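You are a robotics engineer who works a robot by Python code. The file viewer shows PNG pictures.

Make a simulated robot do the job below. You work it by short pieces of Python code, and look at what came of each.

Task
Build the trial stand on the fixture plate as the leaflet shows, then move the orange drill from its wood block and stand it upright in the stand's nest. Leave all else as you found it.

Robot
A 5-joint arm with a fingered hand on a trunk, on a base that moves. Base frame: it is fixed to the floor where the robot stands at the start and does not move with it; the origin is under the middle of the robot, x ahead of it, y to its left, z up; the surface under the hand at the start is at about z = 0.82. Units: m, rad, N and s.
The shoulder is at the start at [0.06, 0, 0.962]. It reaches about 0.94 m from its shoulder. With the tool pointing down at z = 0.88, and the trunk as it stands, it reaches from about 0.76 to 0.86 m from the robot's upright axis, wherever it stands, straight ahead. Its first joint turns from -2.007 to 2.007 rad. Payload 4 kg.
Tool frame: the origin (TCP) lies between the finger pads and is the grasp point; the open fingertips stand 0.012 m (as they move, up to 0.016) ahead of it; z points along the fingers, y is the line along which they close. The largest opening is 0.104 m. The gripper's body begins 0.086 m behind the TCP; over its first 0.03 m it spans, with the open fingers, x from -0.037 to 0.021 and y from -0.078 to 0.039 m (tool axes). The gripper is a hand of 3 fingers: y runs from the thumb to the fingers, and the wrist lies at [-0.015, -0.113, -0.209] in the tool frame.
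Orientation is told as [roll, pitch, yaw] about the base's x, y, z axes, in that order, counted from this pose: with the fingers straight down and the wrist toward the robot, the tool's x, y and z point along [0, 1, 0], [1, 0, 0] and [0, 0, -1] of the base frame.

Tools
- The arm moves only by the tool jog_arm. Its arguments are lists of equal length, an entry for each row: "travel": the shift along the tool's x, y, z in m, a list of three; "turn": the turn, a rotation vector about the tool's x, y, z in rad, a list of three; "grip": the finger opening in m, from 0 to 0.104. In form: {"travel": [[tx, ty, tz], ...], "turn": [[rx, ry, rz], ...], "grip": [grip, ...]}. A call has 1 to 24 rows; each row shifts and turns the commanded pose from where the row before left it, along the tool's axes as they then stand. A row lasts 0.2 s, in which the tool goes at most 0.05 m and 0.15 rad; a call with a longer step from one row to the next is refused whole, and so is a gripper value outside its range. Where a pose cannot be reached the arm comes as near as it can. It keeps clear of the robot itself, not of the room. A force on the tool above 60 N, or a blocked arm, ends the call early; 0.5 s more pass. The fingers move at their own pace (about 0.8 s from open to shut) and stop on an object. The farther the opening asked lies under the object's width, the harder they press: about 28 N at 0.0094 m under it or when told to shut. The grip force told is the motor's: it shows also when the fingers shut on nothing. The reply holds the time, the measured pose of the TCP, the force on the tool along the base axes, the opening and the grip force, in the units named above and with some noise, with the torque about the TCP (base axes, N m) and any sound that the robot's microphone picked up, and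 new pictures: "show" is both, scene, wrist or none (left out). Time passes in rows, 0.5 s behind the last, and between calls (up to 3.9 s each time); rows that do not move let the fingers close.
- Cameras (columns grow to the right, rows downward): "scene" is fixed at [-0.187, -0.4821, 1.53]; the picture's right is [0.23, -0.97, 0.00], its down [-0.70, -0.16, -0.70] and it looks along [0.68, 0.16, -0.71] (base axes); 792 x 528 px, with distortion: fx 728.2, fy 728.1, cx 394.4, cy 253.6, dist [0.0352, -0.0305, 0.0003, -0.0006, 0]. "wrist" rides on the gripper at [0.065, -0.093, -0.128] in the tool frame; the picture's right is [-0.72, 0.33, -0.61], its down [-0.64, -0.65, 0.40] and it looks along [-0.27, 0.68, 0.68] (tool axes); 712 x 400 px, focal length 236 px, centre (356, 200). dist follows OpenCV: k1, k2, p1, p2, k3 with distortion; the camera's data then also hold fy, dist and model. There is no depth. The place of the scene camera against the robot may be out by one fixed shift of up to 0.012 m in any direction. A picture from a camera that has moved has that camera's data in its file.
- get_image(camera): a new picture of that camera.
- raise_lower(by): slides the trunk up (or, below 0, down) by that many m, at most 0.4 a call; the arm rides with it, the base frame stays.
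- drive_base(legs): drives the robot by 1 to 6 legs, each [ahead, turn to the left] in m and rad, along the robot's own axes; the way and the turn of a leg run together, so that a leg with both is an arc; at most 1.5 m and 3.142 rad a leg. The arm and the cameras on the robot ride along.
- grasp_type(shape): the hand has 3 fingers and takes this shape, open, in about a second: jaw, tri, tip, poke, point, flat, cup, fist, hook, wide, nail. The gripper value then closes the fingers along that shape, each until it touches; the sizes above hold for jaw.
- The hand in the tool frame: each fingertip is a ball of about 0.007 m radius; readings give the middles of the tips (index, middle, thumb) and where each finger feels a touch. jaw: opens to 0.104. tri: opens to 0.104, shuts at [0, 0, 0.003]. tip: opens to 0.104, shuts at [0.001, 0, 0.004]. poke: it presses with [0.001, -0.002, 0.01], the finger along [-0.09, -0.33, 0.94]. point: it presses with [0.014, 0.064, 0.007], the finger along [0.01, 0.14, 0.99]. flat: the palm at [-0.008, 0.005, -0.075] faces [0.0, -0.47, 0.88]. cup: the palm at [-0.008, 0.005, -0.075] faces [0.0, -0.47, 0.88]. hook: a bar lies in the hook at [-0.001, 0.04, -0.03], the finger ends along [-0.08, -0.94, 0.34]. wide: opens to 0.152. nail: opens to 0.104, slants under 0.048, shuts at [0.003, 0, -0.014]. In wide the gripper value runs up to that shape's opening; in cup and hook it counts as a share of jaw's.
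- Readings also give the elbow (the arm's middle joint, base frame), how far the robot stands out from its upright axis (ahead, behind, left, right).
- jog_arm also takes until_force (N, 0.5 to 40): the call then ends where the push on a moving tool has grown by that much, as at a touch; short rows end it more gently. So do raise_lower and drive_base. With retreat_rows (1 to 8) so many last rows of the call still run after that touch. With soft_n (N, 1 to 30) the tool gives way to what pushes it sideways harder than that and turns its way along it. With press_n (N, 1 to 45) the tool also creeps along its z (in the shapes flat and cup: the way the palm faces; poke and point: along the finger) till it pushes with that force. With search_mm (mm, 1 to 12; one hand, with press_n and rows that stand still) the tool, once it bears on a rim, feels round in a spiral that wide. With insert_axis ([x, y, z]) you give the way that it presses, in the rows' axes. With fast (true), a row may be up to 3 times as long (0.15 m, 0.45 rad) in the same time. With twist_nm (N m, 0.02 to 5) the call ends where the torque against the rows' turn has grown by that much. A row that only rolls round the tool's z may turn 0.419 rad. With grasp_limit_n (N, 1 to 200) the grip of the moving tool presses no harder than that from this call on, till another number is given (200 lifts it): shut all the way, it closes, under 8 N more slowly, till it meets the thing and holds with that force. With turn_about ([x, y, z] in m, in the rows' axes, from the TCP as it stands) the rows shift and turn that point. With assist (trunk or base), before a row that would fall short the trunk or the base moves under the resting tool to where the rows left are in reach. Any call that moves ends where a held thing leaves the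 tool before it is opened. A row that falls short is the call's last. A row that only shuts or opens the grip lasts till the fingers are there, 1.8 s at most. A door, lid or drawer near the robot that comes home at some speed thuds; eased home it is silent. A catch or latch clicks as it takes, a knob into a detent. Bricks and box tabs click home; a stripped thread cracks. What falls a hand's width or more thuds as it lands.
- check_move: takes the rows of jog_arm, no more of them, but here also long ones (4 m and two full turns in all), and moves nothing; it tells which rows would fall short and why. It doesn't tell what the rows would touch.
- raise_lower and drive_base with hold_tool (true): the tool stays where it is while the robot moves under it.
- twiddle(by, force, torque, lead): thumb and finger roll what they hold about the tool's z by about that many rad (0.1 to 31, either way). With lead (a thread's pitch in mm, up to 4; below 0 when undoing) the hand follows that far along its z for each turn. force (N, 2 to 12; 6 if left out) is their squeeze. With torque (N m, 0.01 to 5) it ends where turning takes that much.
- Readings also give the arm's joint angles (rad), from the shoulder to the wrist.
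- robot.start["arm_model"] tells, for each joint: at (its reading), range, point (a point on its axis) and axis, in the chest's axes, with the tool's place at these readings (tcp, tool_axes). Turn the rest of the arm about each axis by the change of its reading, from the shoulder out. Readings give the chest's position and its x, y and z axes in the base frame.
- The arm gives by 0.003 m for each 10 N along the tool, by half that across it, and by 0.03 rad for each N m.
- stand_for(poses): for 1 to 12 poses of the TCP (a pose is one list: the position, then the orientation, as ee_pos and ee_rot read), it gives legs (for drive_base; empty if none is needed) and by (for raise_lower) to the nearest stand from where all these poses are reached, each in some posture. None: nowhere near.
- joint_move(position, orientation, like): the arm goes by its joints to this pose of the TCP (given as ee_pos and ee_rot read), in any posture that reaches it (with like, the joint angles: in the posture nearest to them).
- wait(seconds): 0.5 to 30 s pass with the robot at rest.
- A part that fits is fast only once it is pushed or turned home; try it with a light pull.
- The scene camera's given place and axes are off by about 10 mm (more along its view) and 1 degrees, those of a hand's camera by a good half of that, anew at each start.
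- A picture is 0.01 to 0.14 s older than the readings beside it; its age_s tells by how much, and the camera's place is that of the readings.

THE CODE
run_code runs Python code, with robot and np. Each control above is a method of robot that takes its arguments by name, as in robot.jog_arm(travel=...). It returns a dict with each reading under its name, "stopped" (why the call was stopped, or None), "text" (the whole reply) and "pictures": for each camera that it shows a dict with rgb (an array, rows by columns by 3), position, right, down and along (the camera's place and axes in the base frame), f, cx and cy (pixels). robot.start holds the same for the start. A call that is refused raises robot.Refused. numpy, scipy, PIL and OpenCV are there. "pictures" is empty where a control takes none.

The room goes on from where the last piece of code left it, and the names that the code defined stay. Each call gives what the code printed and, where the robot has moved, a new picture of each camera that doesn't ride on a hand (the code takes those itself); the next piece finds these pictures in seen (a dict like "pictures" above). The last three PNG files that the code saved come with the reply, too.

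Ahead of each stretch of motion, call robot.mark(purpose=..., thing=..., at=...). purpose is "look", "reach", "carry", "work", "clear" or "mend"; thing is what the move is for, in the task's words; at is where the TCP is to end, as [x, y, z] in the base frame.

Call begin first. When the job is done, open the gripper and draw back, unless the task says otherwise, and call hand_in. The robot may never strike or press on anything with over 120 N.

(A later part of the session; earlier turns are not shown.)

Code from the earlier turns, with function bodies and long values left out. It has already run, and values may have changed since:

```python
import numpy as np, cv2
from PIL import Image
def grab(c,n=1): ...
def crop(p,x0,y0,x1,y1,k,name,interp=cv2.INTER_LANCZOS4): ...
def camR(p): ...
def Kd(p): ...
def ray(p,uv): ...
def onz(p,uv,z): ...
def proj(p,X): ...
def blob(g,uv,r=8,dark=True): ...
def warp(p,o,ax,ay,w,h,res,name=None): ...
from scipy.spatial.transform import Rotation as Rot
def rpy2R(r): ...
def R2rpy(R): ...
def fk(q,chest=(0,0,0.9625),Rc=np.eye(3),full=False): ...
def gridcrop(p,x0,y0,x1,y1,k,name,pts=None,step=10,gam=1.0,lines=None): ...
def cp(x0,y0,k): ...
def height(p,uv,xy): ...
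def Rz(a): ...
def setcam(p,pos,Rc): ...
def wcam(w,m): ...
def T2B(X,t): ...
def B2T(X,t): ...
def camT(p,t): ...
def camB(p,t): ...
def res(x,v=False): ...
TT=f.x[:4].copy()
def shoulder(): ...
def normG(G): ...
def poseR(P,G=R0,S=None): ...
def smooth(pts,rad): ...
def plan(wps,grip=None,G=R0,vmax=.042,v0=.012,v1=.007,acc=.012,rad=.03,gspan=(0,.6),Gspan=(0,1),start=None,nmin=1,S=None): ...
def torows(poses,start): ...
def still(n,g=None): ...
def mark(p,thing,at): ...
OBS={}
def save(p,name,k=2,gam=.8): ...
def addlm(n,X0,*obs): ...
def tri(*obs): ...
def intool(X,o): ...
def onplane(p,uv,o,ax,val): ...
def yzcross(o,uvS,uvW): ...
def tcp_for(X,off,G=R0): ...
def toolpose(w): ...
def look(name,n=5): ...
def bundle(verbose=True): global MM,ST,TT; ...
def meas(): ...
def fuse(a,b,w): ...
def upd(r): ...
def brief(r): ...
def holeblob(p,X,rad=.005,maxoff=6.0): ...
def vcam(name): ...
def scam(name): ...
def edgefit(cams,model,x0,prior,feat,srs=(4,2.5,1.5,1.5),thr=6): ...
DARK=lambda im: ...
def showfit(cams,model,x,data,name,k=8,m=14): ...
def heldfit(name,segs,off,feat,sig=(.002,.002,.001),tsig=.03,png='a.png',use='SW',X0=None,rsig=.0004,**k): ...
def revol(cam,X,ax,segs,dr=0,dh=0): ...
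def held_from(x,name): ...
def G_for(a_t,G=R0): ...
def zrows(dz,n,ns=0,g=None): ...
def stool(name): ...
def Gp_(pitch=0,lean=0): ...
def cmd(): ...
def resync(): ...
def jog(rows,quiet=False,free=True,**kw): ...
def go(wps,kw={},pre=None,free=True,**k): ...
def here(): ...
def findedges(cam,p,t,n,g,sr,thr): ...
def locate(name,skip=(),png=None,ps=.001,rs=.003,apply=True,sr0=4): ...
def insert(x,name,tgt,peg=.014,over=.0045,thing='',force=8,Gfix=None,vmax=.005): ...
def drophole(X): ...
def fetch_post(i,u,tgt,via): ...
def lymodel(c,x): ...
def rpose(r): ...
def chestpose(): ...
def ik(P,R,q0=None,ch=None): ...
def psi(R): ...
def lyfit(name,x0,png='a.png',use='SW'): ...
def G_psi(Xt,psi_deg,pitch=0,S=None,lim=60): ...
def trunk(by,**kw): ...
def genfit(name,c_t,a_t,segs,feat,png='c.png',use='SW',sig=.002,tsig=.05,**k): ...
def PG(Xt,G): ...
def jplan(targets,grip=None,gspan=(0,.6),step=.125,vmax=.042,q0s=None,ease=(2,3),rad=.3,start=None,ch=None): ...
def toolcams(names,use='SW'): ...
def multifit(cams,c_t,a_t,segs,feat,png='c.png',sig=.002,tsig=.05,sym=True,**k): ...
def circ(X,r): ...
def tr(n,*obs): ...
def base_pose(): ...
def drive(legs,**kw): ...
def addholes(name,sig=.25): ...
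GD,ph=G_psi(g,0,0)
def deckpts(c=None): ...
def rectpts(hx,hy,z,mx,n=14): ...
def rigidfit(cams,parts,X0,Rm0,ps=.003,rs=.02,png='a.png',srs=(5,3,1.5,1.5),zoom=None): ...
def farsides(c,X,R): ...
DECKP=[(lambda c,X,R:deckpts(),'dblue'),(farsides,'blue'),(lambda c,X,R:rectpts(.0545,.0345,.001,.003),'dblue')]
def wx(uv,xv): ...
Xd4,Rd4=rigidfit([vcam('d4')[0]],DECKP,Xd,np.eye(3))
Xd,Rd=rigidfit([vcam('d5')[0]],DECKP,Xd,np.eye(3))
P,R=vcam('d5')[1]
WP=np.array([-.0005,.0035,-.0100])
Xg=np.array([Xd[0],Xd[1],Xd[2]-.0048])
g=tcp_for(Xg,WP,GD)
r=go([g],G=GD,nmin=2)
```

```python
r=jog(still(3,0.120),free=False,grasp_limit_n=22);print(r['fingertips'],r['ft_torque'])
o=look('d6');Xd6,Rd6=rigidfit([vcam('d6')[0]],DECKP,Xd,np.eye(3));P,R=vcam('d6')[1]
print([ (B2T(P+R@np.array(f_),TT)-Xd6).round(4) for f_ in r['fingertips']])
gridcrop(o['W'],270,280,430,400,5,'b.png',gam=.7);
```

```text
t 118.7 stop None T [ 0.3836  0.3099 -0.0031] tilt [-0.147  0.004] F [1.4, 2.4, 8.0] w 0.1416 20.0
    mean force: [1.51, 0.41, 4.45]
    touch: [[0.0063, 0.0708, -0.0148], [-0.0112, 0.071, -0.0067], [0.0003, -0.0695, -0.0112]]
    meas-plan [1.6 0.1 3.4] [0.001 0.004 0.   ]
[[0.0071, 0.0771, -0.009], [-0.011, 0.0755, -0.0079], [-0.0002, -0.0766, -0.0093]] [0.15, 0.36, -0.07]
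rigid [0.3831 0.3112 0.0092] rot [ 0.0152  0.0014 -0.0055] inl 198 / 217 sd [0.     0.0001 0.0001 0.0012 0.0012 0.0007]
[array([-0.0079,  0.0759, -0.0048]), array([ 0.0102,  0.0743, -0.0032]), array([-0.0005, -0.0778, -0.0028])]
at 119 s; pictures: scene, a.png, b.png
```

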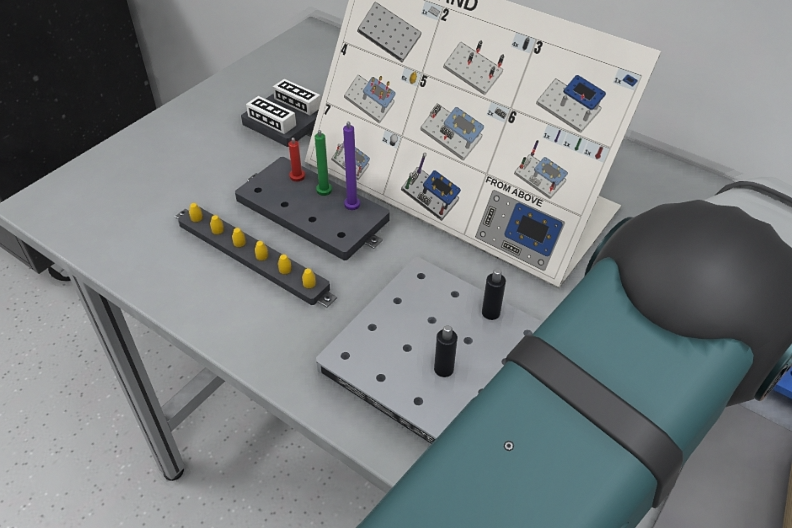

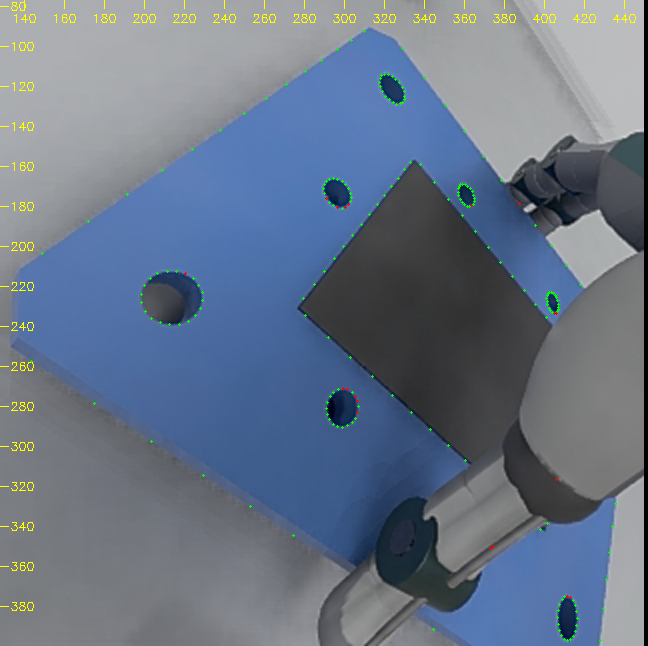

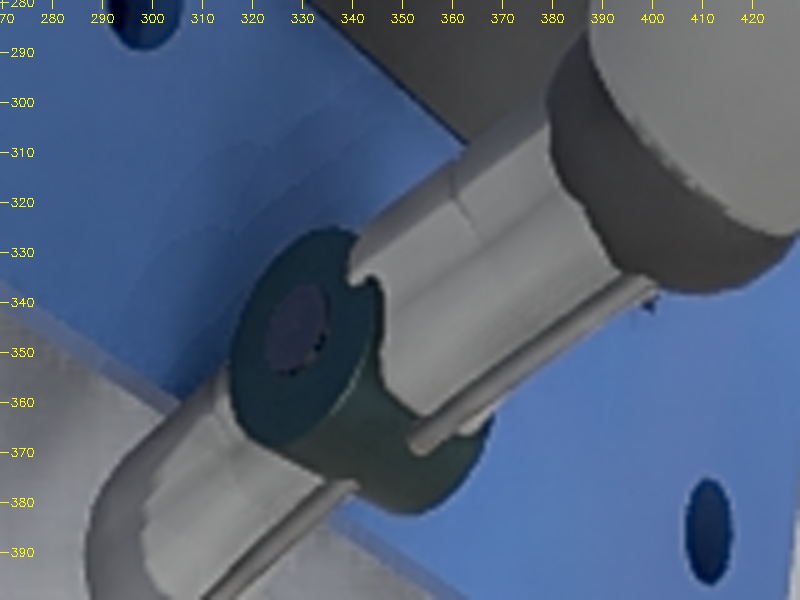

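```python
def deck_in_tool(name,X0,Rm0,cams=None,**k):
    X,R_=rigidfit(cams or [vcam(name)[0]],DECKP,X0,Rm0,**k);P,R=vcam(name)[1]
    return R.T@(T2B(X,TT)-P),R.T@Rz(TT[3])@R_
def obj_T(c_t,R_t,pose):
    P,R=pose;return B2T(P+R@c_t,TT),Rz(TT[3]).T@R@R_t
P,R=vcam('d6')[1];dc,dR=R.T@(T2B(Xd6,TT)-P),R.T@Rz(TT[3])@Rd6;print(dc)
mark('carry','blue deck',(.177,.097,.058))
r=jog(zrows(.016,5,3),free=False);print(r['fingertips'],r['ft_torque'])
o=look('d7');dc7,dR7=deck_in_tool('d7',*obj_T(dc,dR,meas()));print(dc7,dc7-dc,Rot.from_matrix(dR7@dR.T).as_rotvec())
print([(dR7.T@(np.array(f_)-dc7)).round(4) for f_ in r['fingertips']])
```

```text
[-0.0013  0.0012 -0.0123]
t 120.8 stop None T [0.383  0.31   0.0114] tilt [-0.148  0.002] F [1.3, -0.6, 4.4] w 0.1126 2.5
    mean force: [1.64, -0.64, 7.34]
    touch: [[0.0067, 0.0506, -0.0096], -, [0.0016, -0.0608, 0.0072]]
    meas-plan [0.9 0.3 1.8] [-0.001  0.003  0.   ]
[[0.0056, 0.0576, 0.0018], [-0.0108, 0.0601, 0.0014], [-0.0004, -0.0601, 0.0002]] [0.08, 0.14, 0.0]
rigid [0.3826 0.3109 0.0239] rot [-0.0521  0.009  -0.0392] inl 25 / 46 sd [0.0002 0.0002 0.0002 0.0048 0.0042 0.0024]
[-0.0015  0.0008 -0.0125] [-0.0002 -0.0004 -0.0002] [0.0733 0.0092 0.023 ]
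[array([-0.0071,  0.0572, -0.0124]), array([ 0.009 ,  0.0602, -0.0093]), array([ 0.0034, -0.0601, -0.0157])]
at 121 s; pictures: scene, a.png
```

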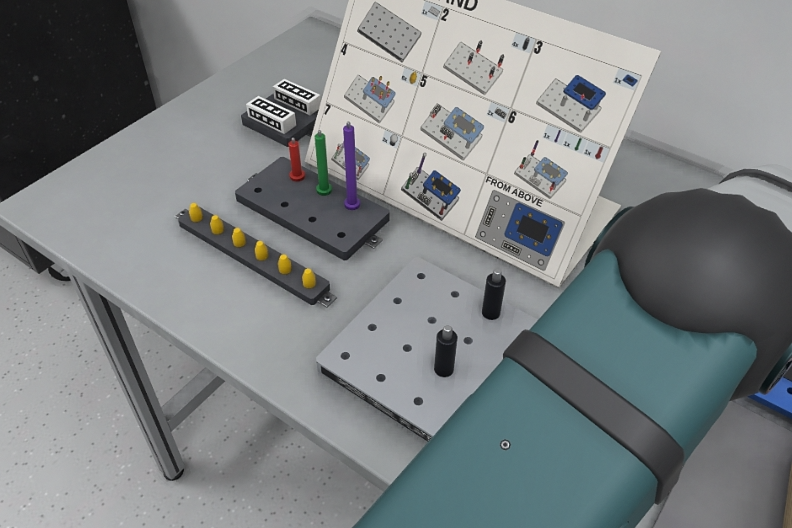

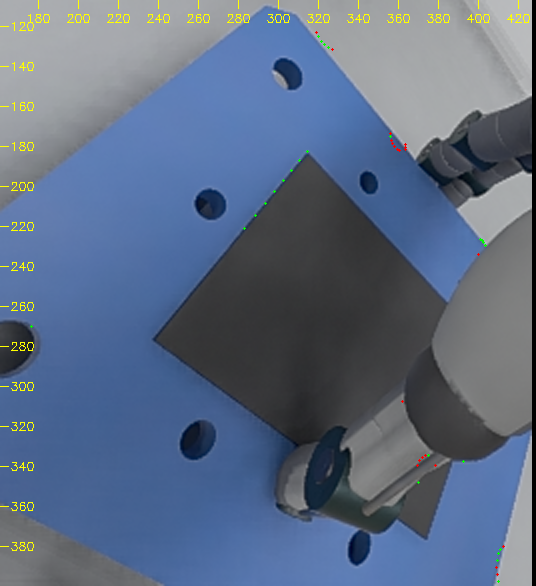

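```python
o=look('d7',6);w=vcam('d7')[0];save(w,'a.png')
def pnp(cam,objp,uv):
    K,d=Kd(cam);ok,rv_,tv_=cv2.solvePnP(np.array(objp,float),np.array(uv,float),K,d,flags=cv2.SOLVEPNP_IPPE)
    return camR(cam).T@tv_.ravel()+cam['position'],camR(cam).T@cv2.Rodrigues(rv_)[0]
Z=cp(162,108,2)
X_,R_=pnp(w,[(-.075,.05,0),(-.065,0,0),(-.03,.045,0),(-.03,-.045,0),(.03,-.045,0),(-.0545,.0345,0),(-.0545,-.0345,0)],[Z(287,74),Z(210,205),Z(369,182),Z(198,440),Z(359,548),Z(307,153),Z(153,340)])
print(X_,Rot.from_matrix(R_).as_rotvec())
Xd7,Rd7=rigidfit([w],DECKP,X_,R_,png='b.png',srs=(8,4,2,1.5),ps=.01,rs=.1)
gridcrop(o['S'],690,330,792,470,7,'c.png',gam=.7);
```

```text
[0.3862 0.2901 0.0108] [0.1343 0.0034 0.0031]
rigid [0.3852 0.2904 0.0107] rot [0.1329 0.0021 0.0041] inl 170 / 200 sd [0.     0.0001 0.0001 0.002  0.0014 0.0007]
at 121 s; pictures: a.png, b.png, c.png
```

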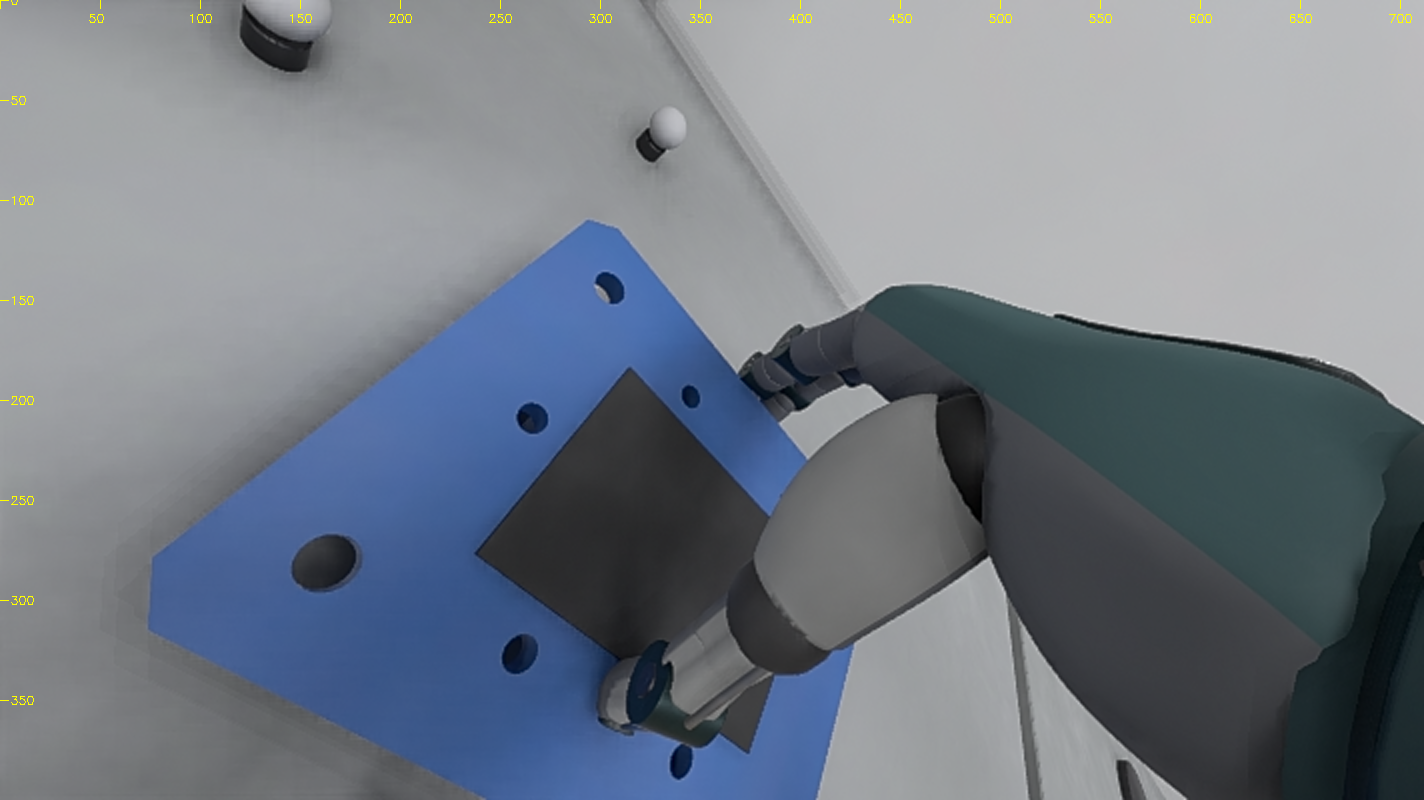

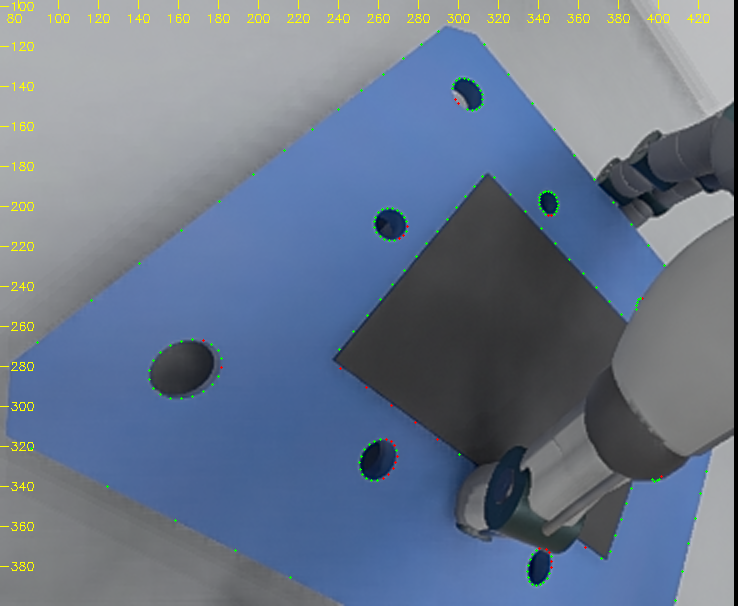

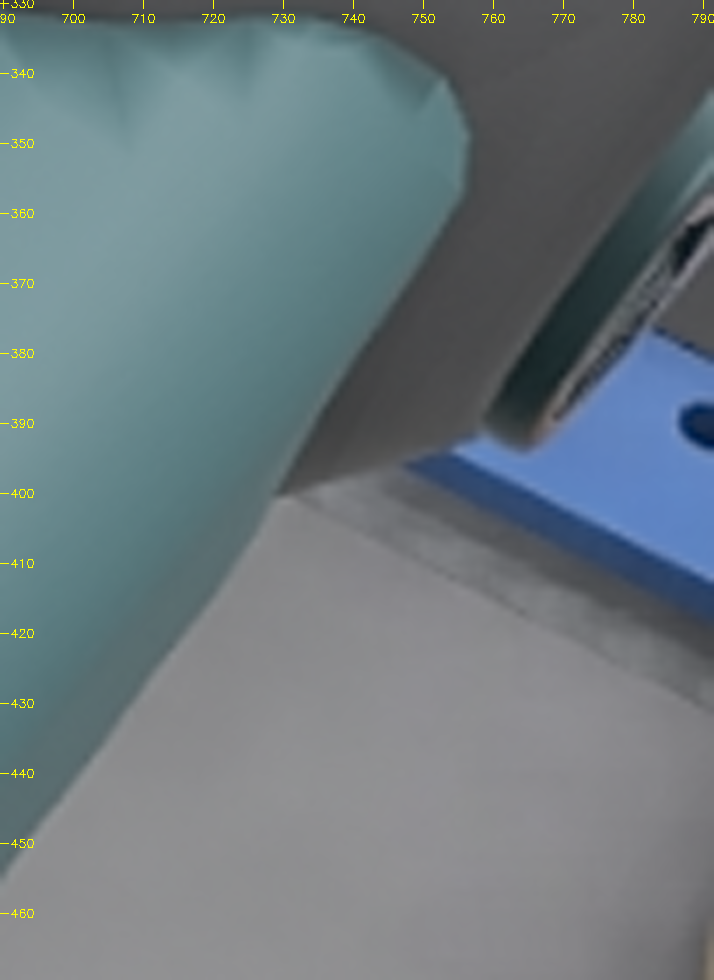

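```python
mark('mend','blue deck',here()+[0,0,.05])
h=here();Gc_=normG(cmd()[1])
r=go([h+[0,.003,.012],h+[0,.004,.03],h+[-.01,0,.055]],G=Gc_,rad=.005,vmax=.010,v0=.002,acc=.0012)
print(r['fingertips'])
o=look('d8');Xd,Rd=rigidfit([vcam('d8')[0]],DECKP,(.385,.290,.0087),np.eye(3),srs=(8,4,2,1.5))
ims=[gridcrop(OBS['k14']['W'],235,140,345,235,7,None,gam=.6),gridcrop(OBS['k11']['W'],260,170,370,265,7,None,gam=.6)]
Image.fromarray(np.hstack(ims)).save('b.png');save(o['W'],'c.png')
```

```text
t 121.8 stop stopped in row 3: the held thing left the tool; the commanded pose is now the measured one T [0.3838 0.3102 0.0121] tilt [-0.148 -0.001] F [0.7, 0.2, 1.2] w 0.1205 0.1
    touch: [-, -, [0.0008, -0.0692, 0.0035]]
    stopped in row 3: the held thing left the tool; the commanded pose is now the measured one
    meas-plan [ 11.7   0.4 -52.5] [-0.002  0.    -0.014]
[[0.0059, 0.0659, -0.0011], [-0.0107, 0.0671, 0.0006], [0.0005, -0.0687, -0.0027]]
rigid [0.3864 0.2902 0.0088] rot [-0.0039  0.003   0.0025] inl 180 / 205 sd [0.     0.0001 0.0001 0.0016 0.0014 0.0008]
at 122 s; pictures: scene, a.png, b.png, c.png
```

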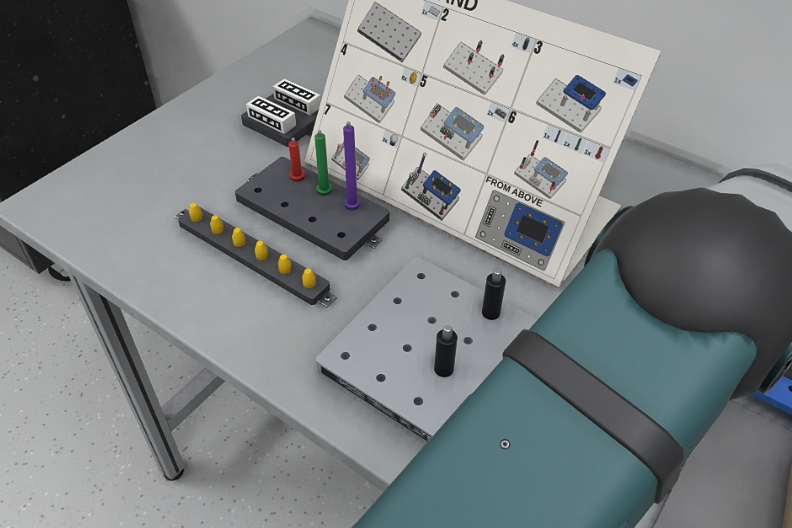

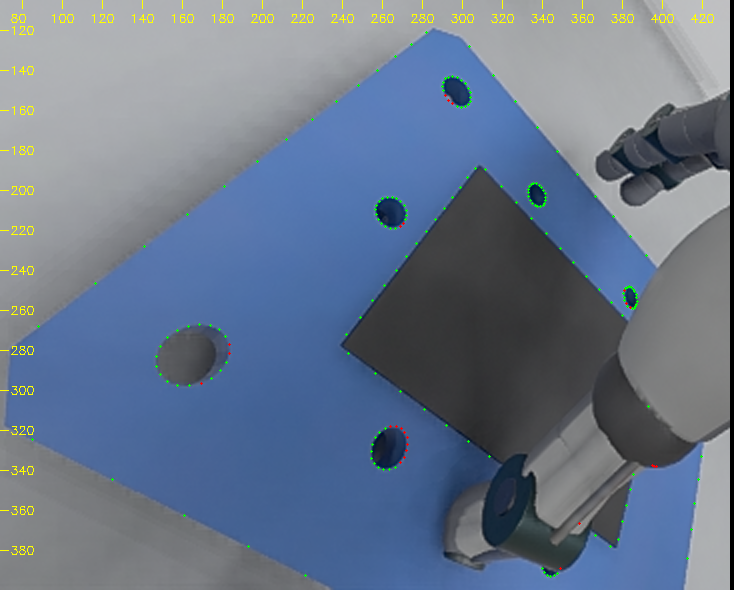

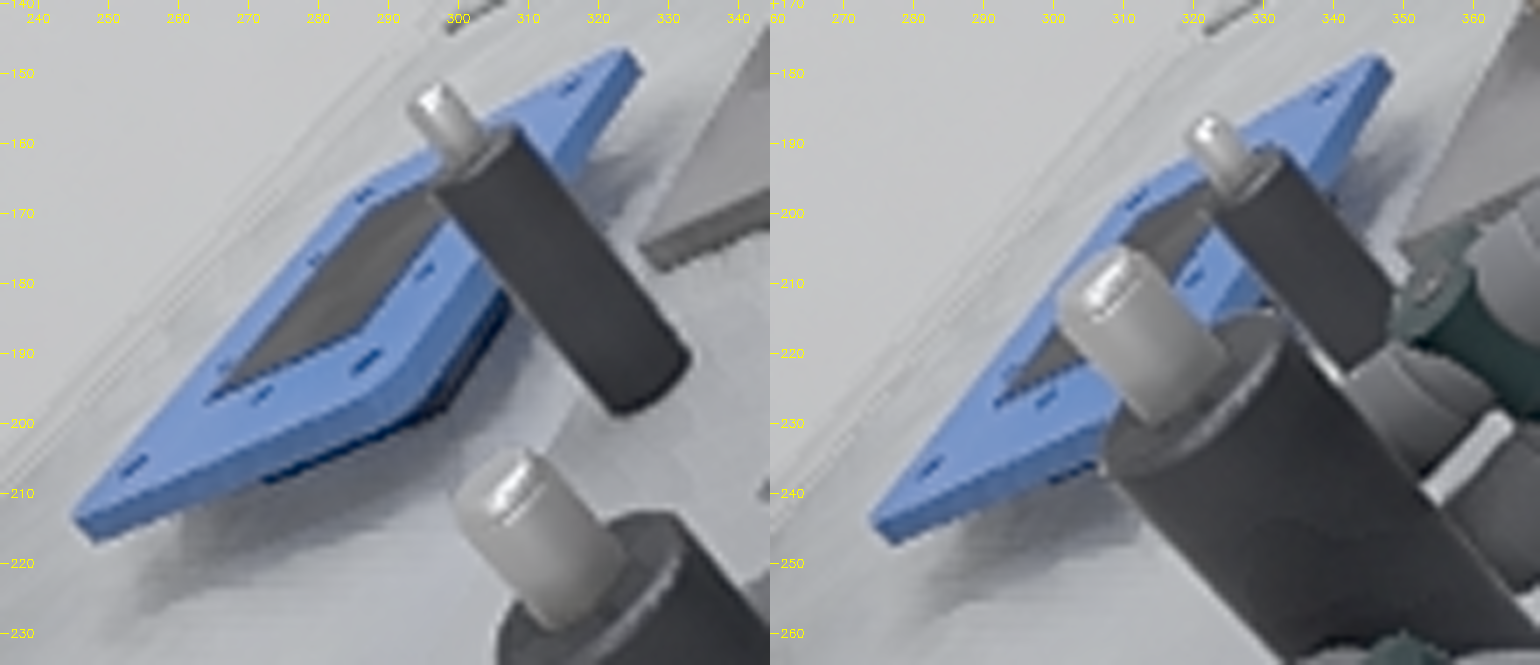

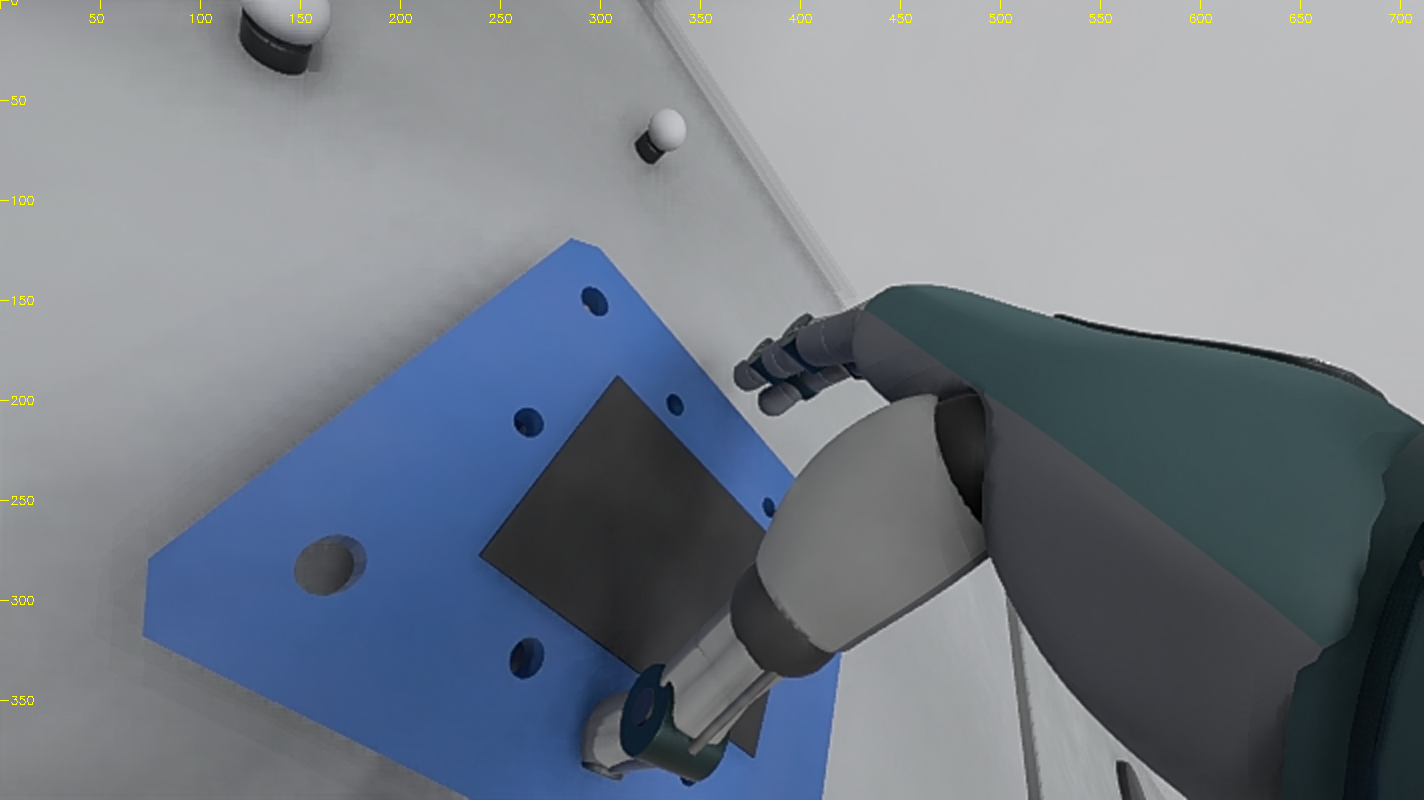

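```python
look('m0',1)
o=OBS['m0']
print(o['r']['text'])
import inspect
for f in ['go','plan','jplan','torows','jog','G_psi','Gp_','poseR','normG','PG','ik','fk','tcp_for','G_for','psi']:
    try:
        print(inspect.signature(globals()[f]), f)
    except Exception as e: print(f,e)
from PIL import Image
Image.fromarray(o['S']['rgb']).save('s.png'); Image.fromarray(o['W']['rgb']).save('w.png')
```

```text
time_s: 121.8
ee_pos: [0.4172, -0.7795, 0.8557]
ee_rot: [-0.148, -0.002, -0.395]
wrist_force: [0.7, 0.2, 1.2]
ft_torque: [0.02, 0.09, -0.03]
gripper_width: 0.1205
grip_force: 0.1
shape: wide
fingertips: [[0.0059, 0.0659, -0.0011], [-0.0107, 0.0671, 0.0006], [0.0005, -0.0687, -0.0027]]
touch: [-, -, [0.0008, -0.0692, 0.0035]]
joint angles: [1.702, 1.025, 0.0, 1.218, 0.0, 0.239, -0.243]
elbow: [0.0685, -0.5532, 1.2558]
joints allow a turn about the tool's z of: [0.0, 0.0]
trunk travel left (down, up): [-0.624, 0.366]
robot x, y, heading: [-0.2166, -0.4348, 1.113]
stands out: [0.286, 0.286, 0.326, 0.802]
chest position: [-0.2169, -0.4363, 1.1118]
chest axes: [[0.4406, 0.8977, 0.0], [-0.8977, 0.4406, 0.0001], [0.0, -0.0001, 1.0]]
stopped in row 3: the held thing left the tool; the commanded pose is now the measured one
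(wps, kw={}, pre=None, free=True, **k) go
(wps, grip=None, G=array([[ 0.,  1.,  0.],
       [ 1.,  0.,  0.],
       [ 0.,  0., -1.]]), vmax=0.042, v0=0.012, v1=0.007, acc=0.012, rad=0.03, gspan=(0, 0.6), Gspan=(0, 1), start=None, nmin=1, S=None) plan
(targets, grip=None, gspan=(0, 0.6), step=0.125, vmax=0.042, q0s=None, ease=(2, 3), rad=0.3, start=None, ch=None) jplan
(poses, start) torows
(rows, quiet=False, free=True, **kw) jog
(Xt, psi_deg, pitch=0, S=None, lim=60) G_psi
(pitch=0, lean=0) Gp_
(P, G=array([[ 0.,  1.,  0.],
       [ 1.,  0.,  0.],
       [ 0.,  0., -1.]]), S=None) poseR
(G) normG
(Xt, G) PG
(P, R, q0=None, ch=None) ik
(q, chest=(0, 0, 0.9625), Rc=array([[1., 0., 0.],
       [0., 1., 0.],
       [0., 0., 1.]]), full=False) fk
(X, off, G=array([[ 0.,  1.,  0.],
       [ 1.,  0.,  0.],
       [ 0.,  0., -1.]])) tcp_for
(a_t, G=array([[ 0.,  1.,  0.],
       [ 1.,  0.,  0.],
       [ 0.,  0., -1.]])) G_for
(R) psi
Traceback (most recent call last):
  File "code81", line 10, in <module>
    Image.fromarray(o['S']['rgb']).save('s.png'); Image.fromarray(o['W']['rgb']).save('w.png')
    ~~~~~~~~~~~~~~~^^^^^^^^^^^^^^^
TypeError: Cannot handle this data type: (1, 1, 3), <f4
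at 122 s; pictures: none, as the robot has not moved
```

```python
o=OBS['m0']
Image.fromarray(np.clip(o['S']['rgb'],0,255).astype('uint8')).save('s.png'); Image.fromarray(np.clip(o['W']['rgb'],0,255).astype('uint8')).save('w.png')
print(robot.start['arm_model'])
```

```text
{'at': [0.01204, 0.06929, 0.0, 1.99474, 0.0, 0.43179, -0.00995], 'range': [[-1.95477, 1.95477], [-0.31416, 2.70526], [0.0, 0.0], [0.03491, 2.56563], [0.0, 0.0], [-2.00713, 2.00713], [-3.00197, 3.00197]], 'point': [[0.06, -0.0001, -0.0999], [0.06, -0.0001, 0.0001], [0.067, -0.0002, 0.1016], [0.1207, -0.0008, 0.336], [0.2384, -0.0023, 0.3152], [0.4508, -0.0048, 0.201], [0.4929, -0.0053, 0.1451]], 'axis': [[0.0, 0.0001, -1.0], [0.0121, 0.9999, 0.0001], [0.0, 0.0, 0.0], [0.0121, 0.9999, 0.0001], [0.0, 0.0, 0.0], [0.0121, 0.9999, 0.0001], [0.6018, -0.0072, -0.7986]], 'slides': [False, False, False, False, False, False, False], 'tcp': [0.5643, 0.0086, -0.0083], 'tool_axes': [[0.0042, 1.0, -0.0059], [1.0, -0.0042, 0.0], [0.0, -0.0059, -1.0]]}
at 122 s; pictures: s.png, w.png
```

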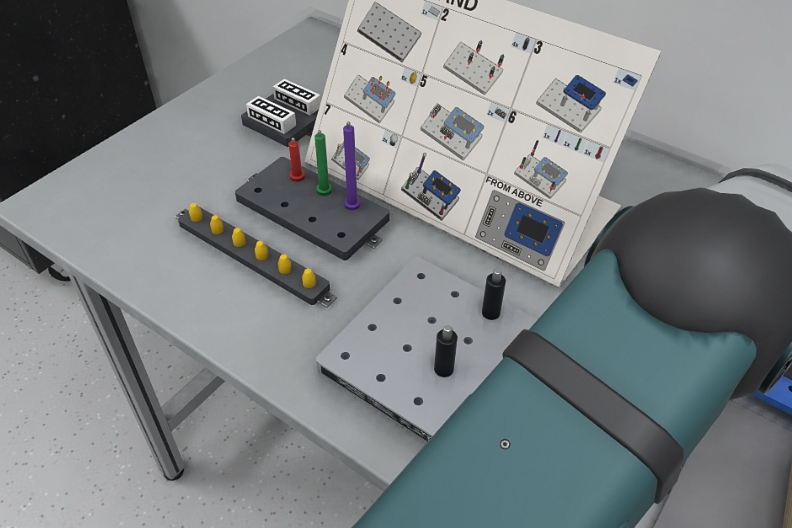

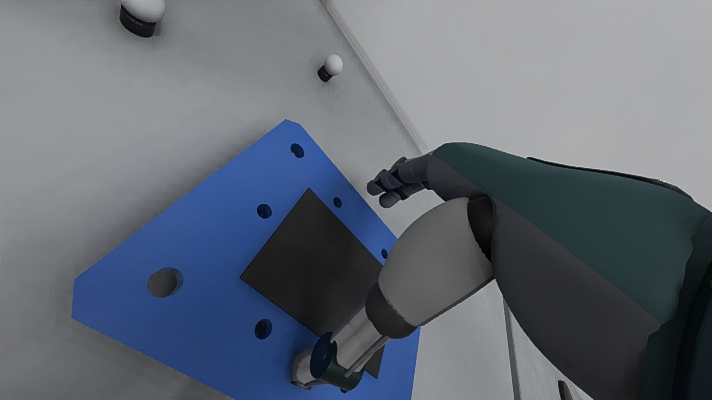

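```python
ims=[]
X0d=np.array([0.380,0.3156,0.0088])
def rect(c,hu,hv,z): return np.array([[c[0]+a*hu,c[1]+b*hv,z] for a,b in[(-1,-1),(1,-1),(1,1),(-1,1),(-1,-1)]])
def dens(L,n=20): return np.vstack([np.linspace(a,b,n) for a,b in zip(L[:-1],L[1:])])
for nm in ['k12','k13','k14','d0','d1']:
    c,tp_=vcam(nm);print(nm,c['position'],B2T(tp_[0],TT))
c,_=vcam('k14')
L=[proj(c,dens(rect(X0d,.055,.039,-.022))),proj(c,dens(rect(X0d,.095,.07,-.0022)))]
uv=np.vstack(L);lo_=np.clip(uv.min(0)-15,0,None).astype(int);hi_=np.minimum(uv.max(0)+15,[712,400]).astype(int)
a=gridcrop(c,lo_[0],lo_[1],hi_[0],hi_[1],5,None,gam=.6);b=gridcrop(c,lo_[0],lo_[1],hi_[0],hi_[1],5,None,gam=.6,lines=L)
Image.fromarray(np.hstack([a,b])).save('a.png')
print(onz(c,np.array([[272,208.5],[298,198.5],[306,185]]),-.022))
```

```text
k12 [-0.0012 -0.0552  0.1276] [0.1016 0.0443 0.0427]
k13 [ 0.0028 -0.0498  0.1457] [0.1003 0.0429 0.048 ]
k14 [ 0.0031 -0.0493  0.1268] [0.1004 0.0436 0.029 ]
d0 [ 0.0384 -0.0381  0.2964] [ 0.1579 -0.0248  0.1815]
d1 [ 0.1041 -0.0675  0.2953] [0.1446 0.0463 0.1809]
[[ 0.329   0.3584 -0.022 ]
 [ 0.3257  0.276  -0.022 ]
 [ 0.3737  0.2798 -0.022 ]]
at 122 s; pictures: a.png
```

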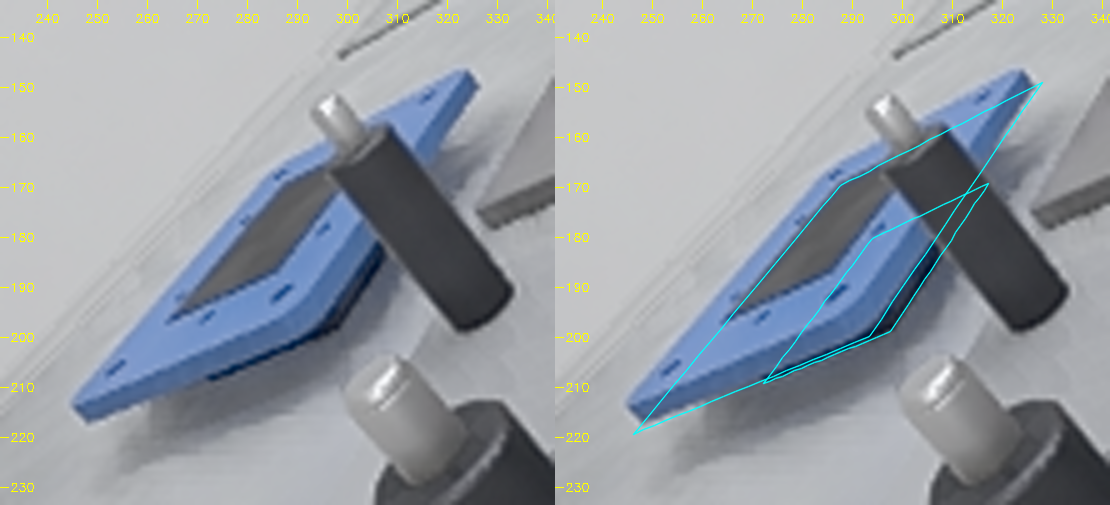

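```python
for nm,o in OBS.items():
    r=o['r']; print(nm,r.get('shape'),r.get('gripper_width'),B2T(o['P'],TT).round(3),R2rpy(o['R']).round(2))
```

```text
start jaw 0.1036 [-0.4    0.143  0.11 ] [-0.01  0.   -0.  ]
p4a jaw 0.0369 [-0.131  0.136  0.094] [-0.   -0.   -0.58]
p4b jaw 0.0374 [-0.132  0.153  0.041] [ 0.   -0.   -0.57]
p4c jaw 0.0145 [-0.131  0.153  0.074] [-0.    0.   -0.57]
p4d jaw 0.0144 [0.247 0.15  0.072] [-0.   -0.01 -1.18]
p4e jaw 0.0156 [0.25  0.15  0.047] [-0.01 -0.03 -1.17]
p4f jaw 0.0154 [0.25  0.151 0.046] [-0.01 -0.04 -1.17]
p4g jaw 0.0154 [0.249 0.151 0.047] [-0.01 -0.03 -1.17]
p4h jaw 0.0153 [0.249 0.151 0.051] [-0.01 -0.03 -1.17]
p3a jaw 0.0257 [-0.181  0.147  0.084] [ 0.   -0.1  -0.47]
p3b jaw 0.0257 [-0.182  0.153  0.04 ] [ 0.   -0.1  -0.47]
p3c jaw 0.0116 [0.248 0.052 0.072] [-0.  -0.1 -1.3]
p3d jaw 0.0123 [0.247 0.051 0.046] [-0.  -0.1 -1.3]
q1a jaw 0.028 [-0.232  0.147  0.086] [-0.   -0.1  -0.36]
q1b jaw 0.028 [-0.233  0.152  0.038] [-0.   -0.1  -0.36]
q1c jaw 0.0061 [-0.233  0.153  0.063] [ 0.   -0.1  -0.36]
l0 jaw 0.0061 [-0.233  0.152  0.064] [ 0.   -0.1  -0.36]
q0a tri 0.0466 [-0.28   0.15   0.085] [-0.   -0.05 -0.25]
q0b tri 0.0293 [-0.279  0.153  0.039] [ 0.   -0.05 -0.26]
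q0c tri 0.0189 [0.1   0.147 0.069] [ 0.   -0.05 -0.99]
q0d tri 0.0189 [0.1   0.147 0.068] [ 0.   -0.05 -0.99]
q0e tri 0.0189 [0.099 0.149 0.043] [ 0.01 -0.08 -1.  ]
k0 poke 0.0 [-0.254  0.108  0.06 ] [-0.    0.01 -0.3 ]
k1 poke 0.0 [-0.253  0.114 -0.008] [ 0.   -0.   -0.31]
k2 poke 0.0 [-0.185  0.115 -0.009] [ 0.   -0.   -0.46]
k3 poke 0.0 [-0.23   0.097 -0.009] [ 0.    0.   -0.36]
k4 poke 0.0 [-0.184  0.099 -0.008] [-0.    0.   -0.47]
k5 poke 0.0 [-0.121  0.098 -0.008] [ 0.    0.   -0.62]
k6 tri 0.0932 [-0.082  0.091  0.057] [-0.17 -0.04 -0.48]
k7 tri 0.0295 [-0.073  0.092  0.019] [-0.17 -0.04 -0.49]
k8 tri 0.0312 [-0.073  0.092 -0.007] [-0.17 -0.04 -0.5 ]
k9 tri 0.0154 [-0.073  0.092 -0.008] [-0.17 -0.04 -0.49]
k10 tri 0.0135 [-0.072  0.092  0.161] [-0.17 -0.04 -0.49]
k11 tri 0.0134 [0.101 0.045 0.06 ] [ 1.42 -0.07 -2.08]
k12 tri 0.0134 [0.101 0.045 0.042] [ 1.38 -0.03 -2.07]
k13 tri 0.0139 [0.101 0.043 0.048] [ 1.3   0.02 -2.07]
k14 tri 0.0139 [0.1   0.044 0.029] [ 1.3   0.02 -2.07]
d0 tri 0.0979 [ 0.158 -0.025  0.181] [-0.13 -0.   -1.12]
d1 tri 0.0979 [0.144 0.047 0.181] [-0.14 -0.    0.  ]
d2 wide 0.1498 [0.383 0.316 0.029] [-0.15  0.   -0.39]
d3 wide 0.1393 [ 0.381  0.315 -0.005] [-0.14  0.01 -0.39]
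d4 wide 0.14 [ 0.381  0.315 -0.003] [-0.14  0.01 -0.39]
d5 wide 0.152 [ 0.382  0.315 -0.004] [-0.14  0.01 -0.39]
d6 wide 0.1416 [ 0.384  0.31  -0.003] [-0.15  0.   -0.39]
d7 wide 0.1126 [0.383 0.31  0.011] [-0.15  0.   -0.39]
d8 wide 0.1205 [0.384 0.31  0.012] [-0.15 -0.   -0.39]
m0 wide 0.1205 [0.384 0.31  0.012] [-0.15 -0.   -0.39]
at 122 s; pictures: none, as the robot has not moved
```

```python
def toolgrid(c,pose,x=0.0):
    P,R=pose;L=[]
    for y in np.arange(-.06,.061,.02): L.append(proj(c,np.array([B2T(P+R@np.array([x,y,z]),TT) for z in np.linspace(-.12,.02,15)])))
    for z in np.arange(-.12,.021,.02): L.append(proj(c,np.array([B2T(P+R@np.array([x,y,z]),TT) for y in np.linspace(-.06,.06,15)])))
    return L
ims=[]
for nm in ['q0b','k8','k12']:
    c=scam(nm);pose=vcam(nm)[1];L=toolgrid(c,pose);uv=np.vstack(L)
    print(nm,'view dir in tool',(pose[1].T@(pose[0]-T2B(c['position'],TT))/np.linalg.norm(pose[0]-T2B(c['position'],TT))).round(2),OBS[nm]['r']['fingertips'])
    lo_=np.clip(uv.min(0)-10,0,None).astype(int);hi_=np.minimum(uv.max(0)+10,[792,528]).astype(int)
    im=gridcrop(c,lo_[0],lo_[1],hi_[0],hi_[1],5,None,gam=.6,step=20)
    ims.append(im)
H=max(i.shape[0] for i in ims);Image.fromarray(np.hstack([np.pad(i,((0,H-i.shape[0]),(0,4),(0,0))) for i in ims])).save('a.png')
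save(vcam('k7')[0],'b.png')
save(scam('start'),'c.png')
```

```text
q0b view dir in tool [0.52 0.55 0.65] [[0.0091, 0.0223, 0.0041], [-0.0089, 0.0215, 0.0034], [0.0009, -0.0229, 0.0028]]
k8 view dir in tool [0.61 0.42 0.67] [[0.0076, 0.022, 0.0035], [-0.0089, 0.0223, 0.004], [-0.0002, -0.0233, 0.0031]]
k12 view dir in tool [-0.69 -0.37  0.63] [[0.0101, 0.0148, 0.0048], [-0.0088, 0.014, 0.0039], [-0.0001, -0.0154, 0.003]]
at 122 s; pictures: b.png, c.png
```

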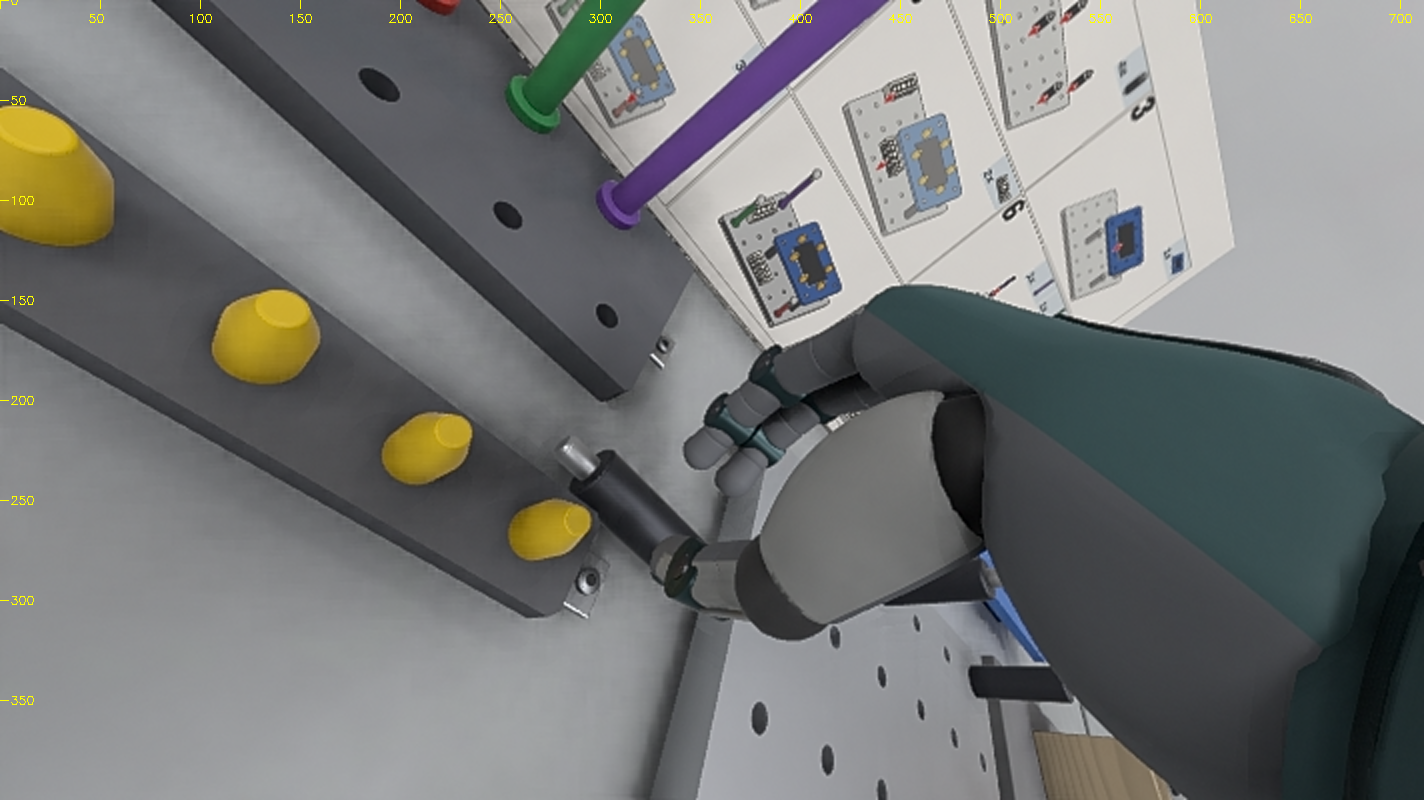

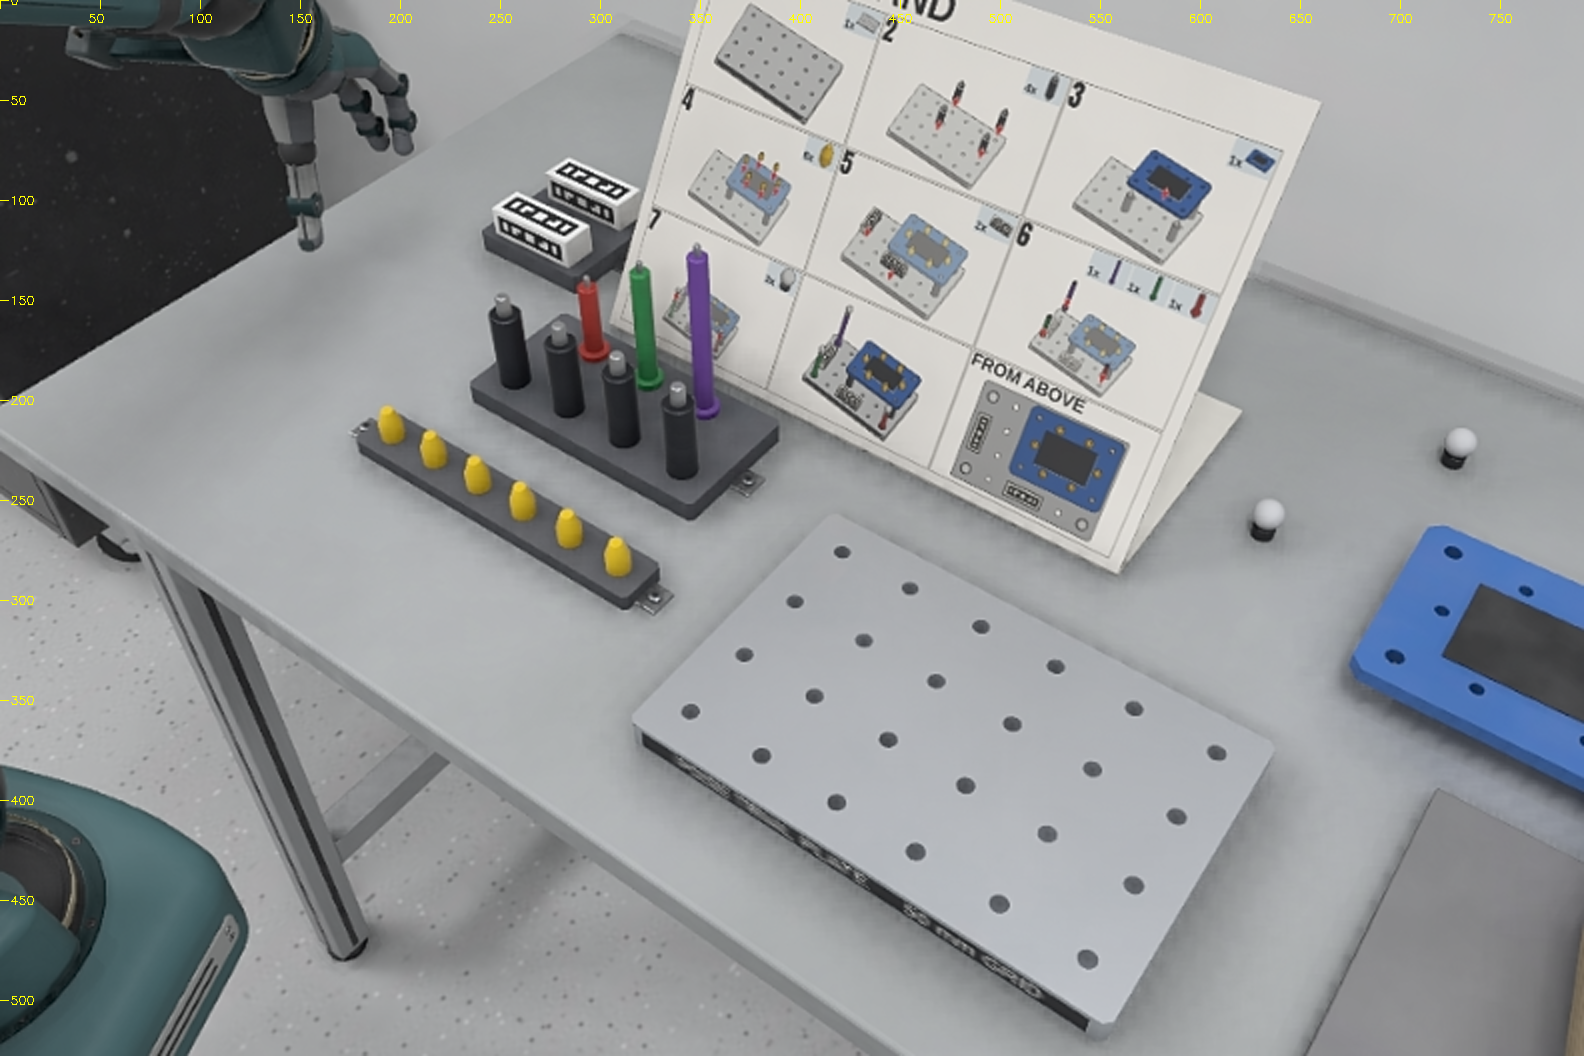

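View /tmp/a.png

```text
The path /tmp/a.png does not exist. Please provide a valid path.
```

```python
import os;print(os.getcwd())
Image.fromarray(np.hstack([np.pad(i,((0,H-i.shape[0]),(0,4),(0,0))) for i in ims])).save('a1.png')
c=scam('start');print('mat corner',onz(c,np.array([719.3,394.3]),-.0135),onz(c,np.array([790,430.5]),-.0135),onz(c,np.array([654,527]),-.0135))
gridcrop(vcam('k7')[0],320,130,460,320,7,'b1.png',gam=.7)
```

```text
/workdir/runs/start0
mat corner [ 0.3566  0.2109 -0.0135] [ 0.4315  0.2109 -0.0135] [ 0.3564  0.0267 -0.0135]
at 122 s; pictures: b1.png
```

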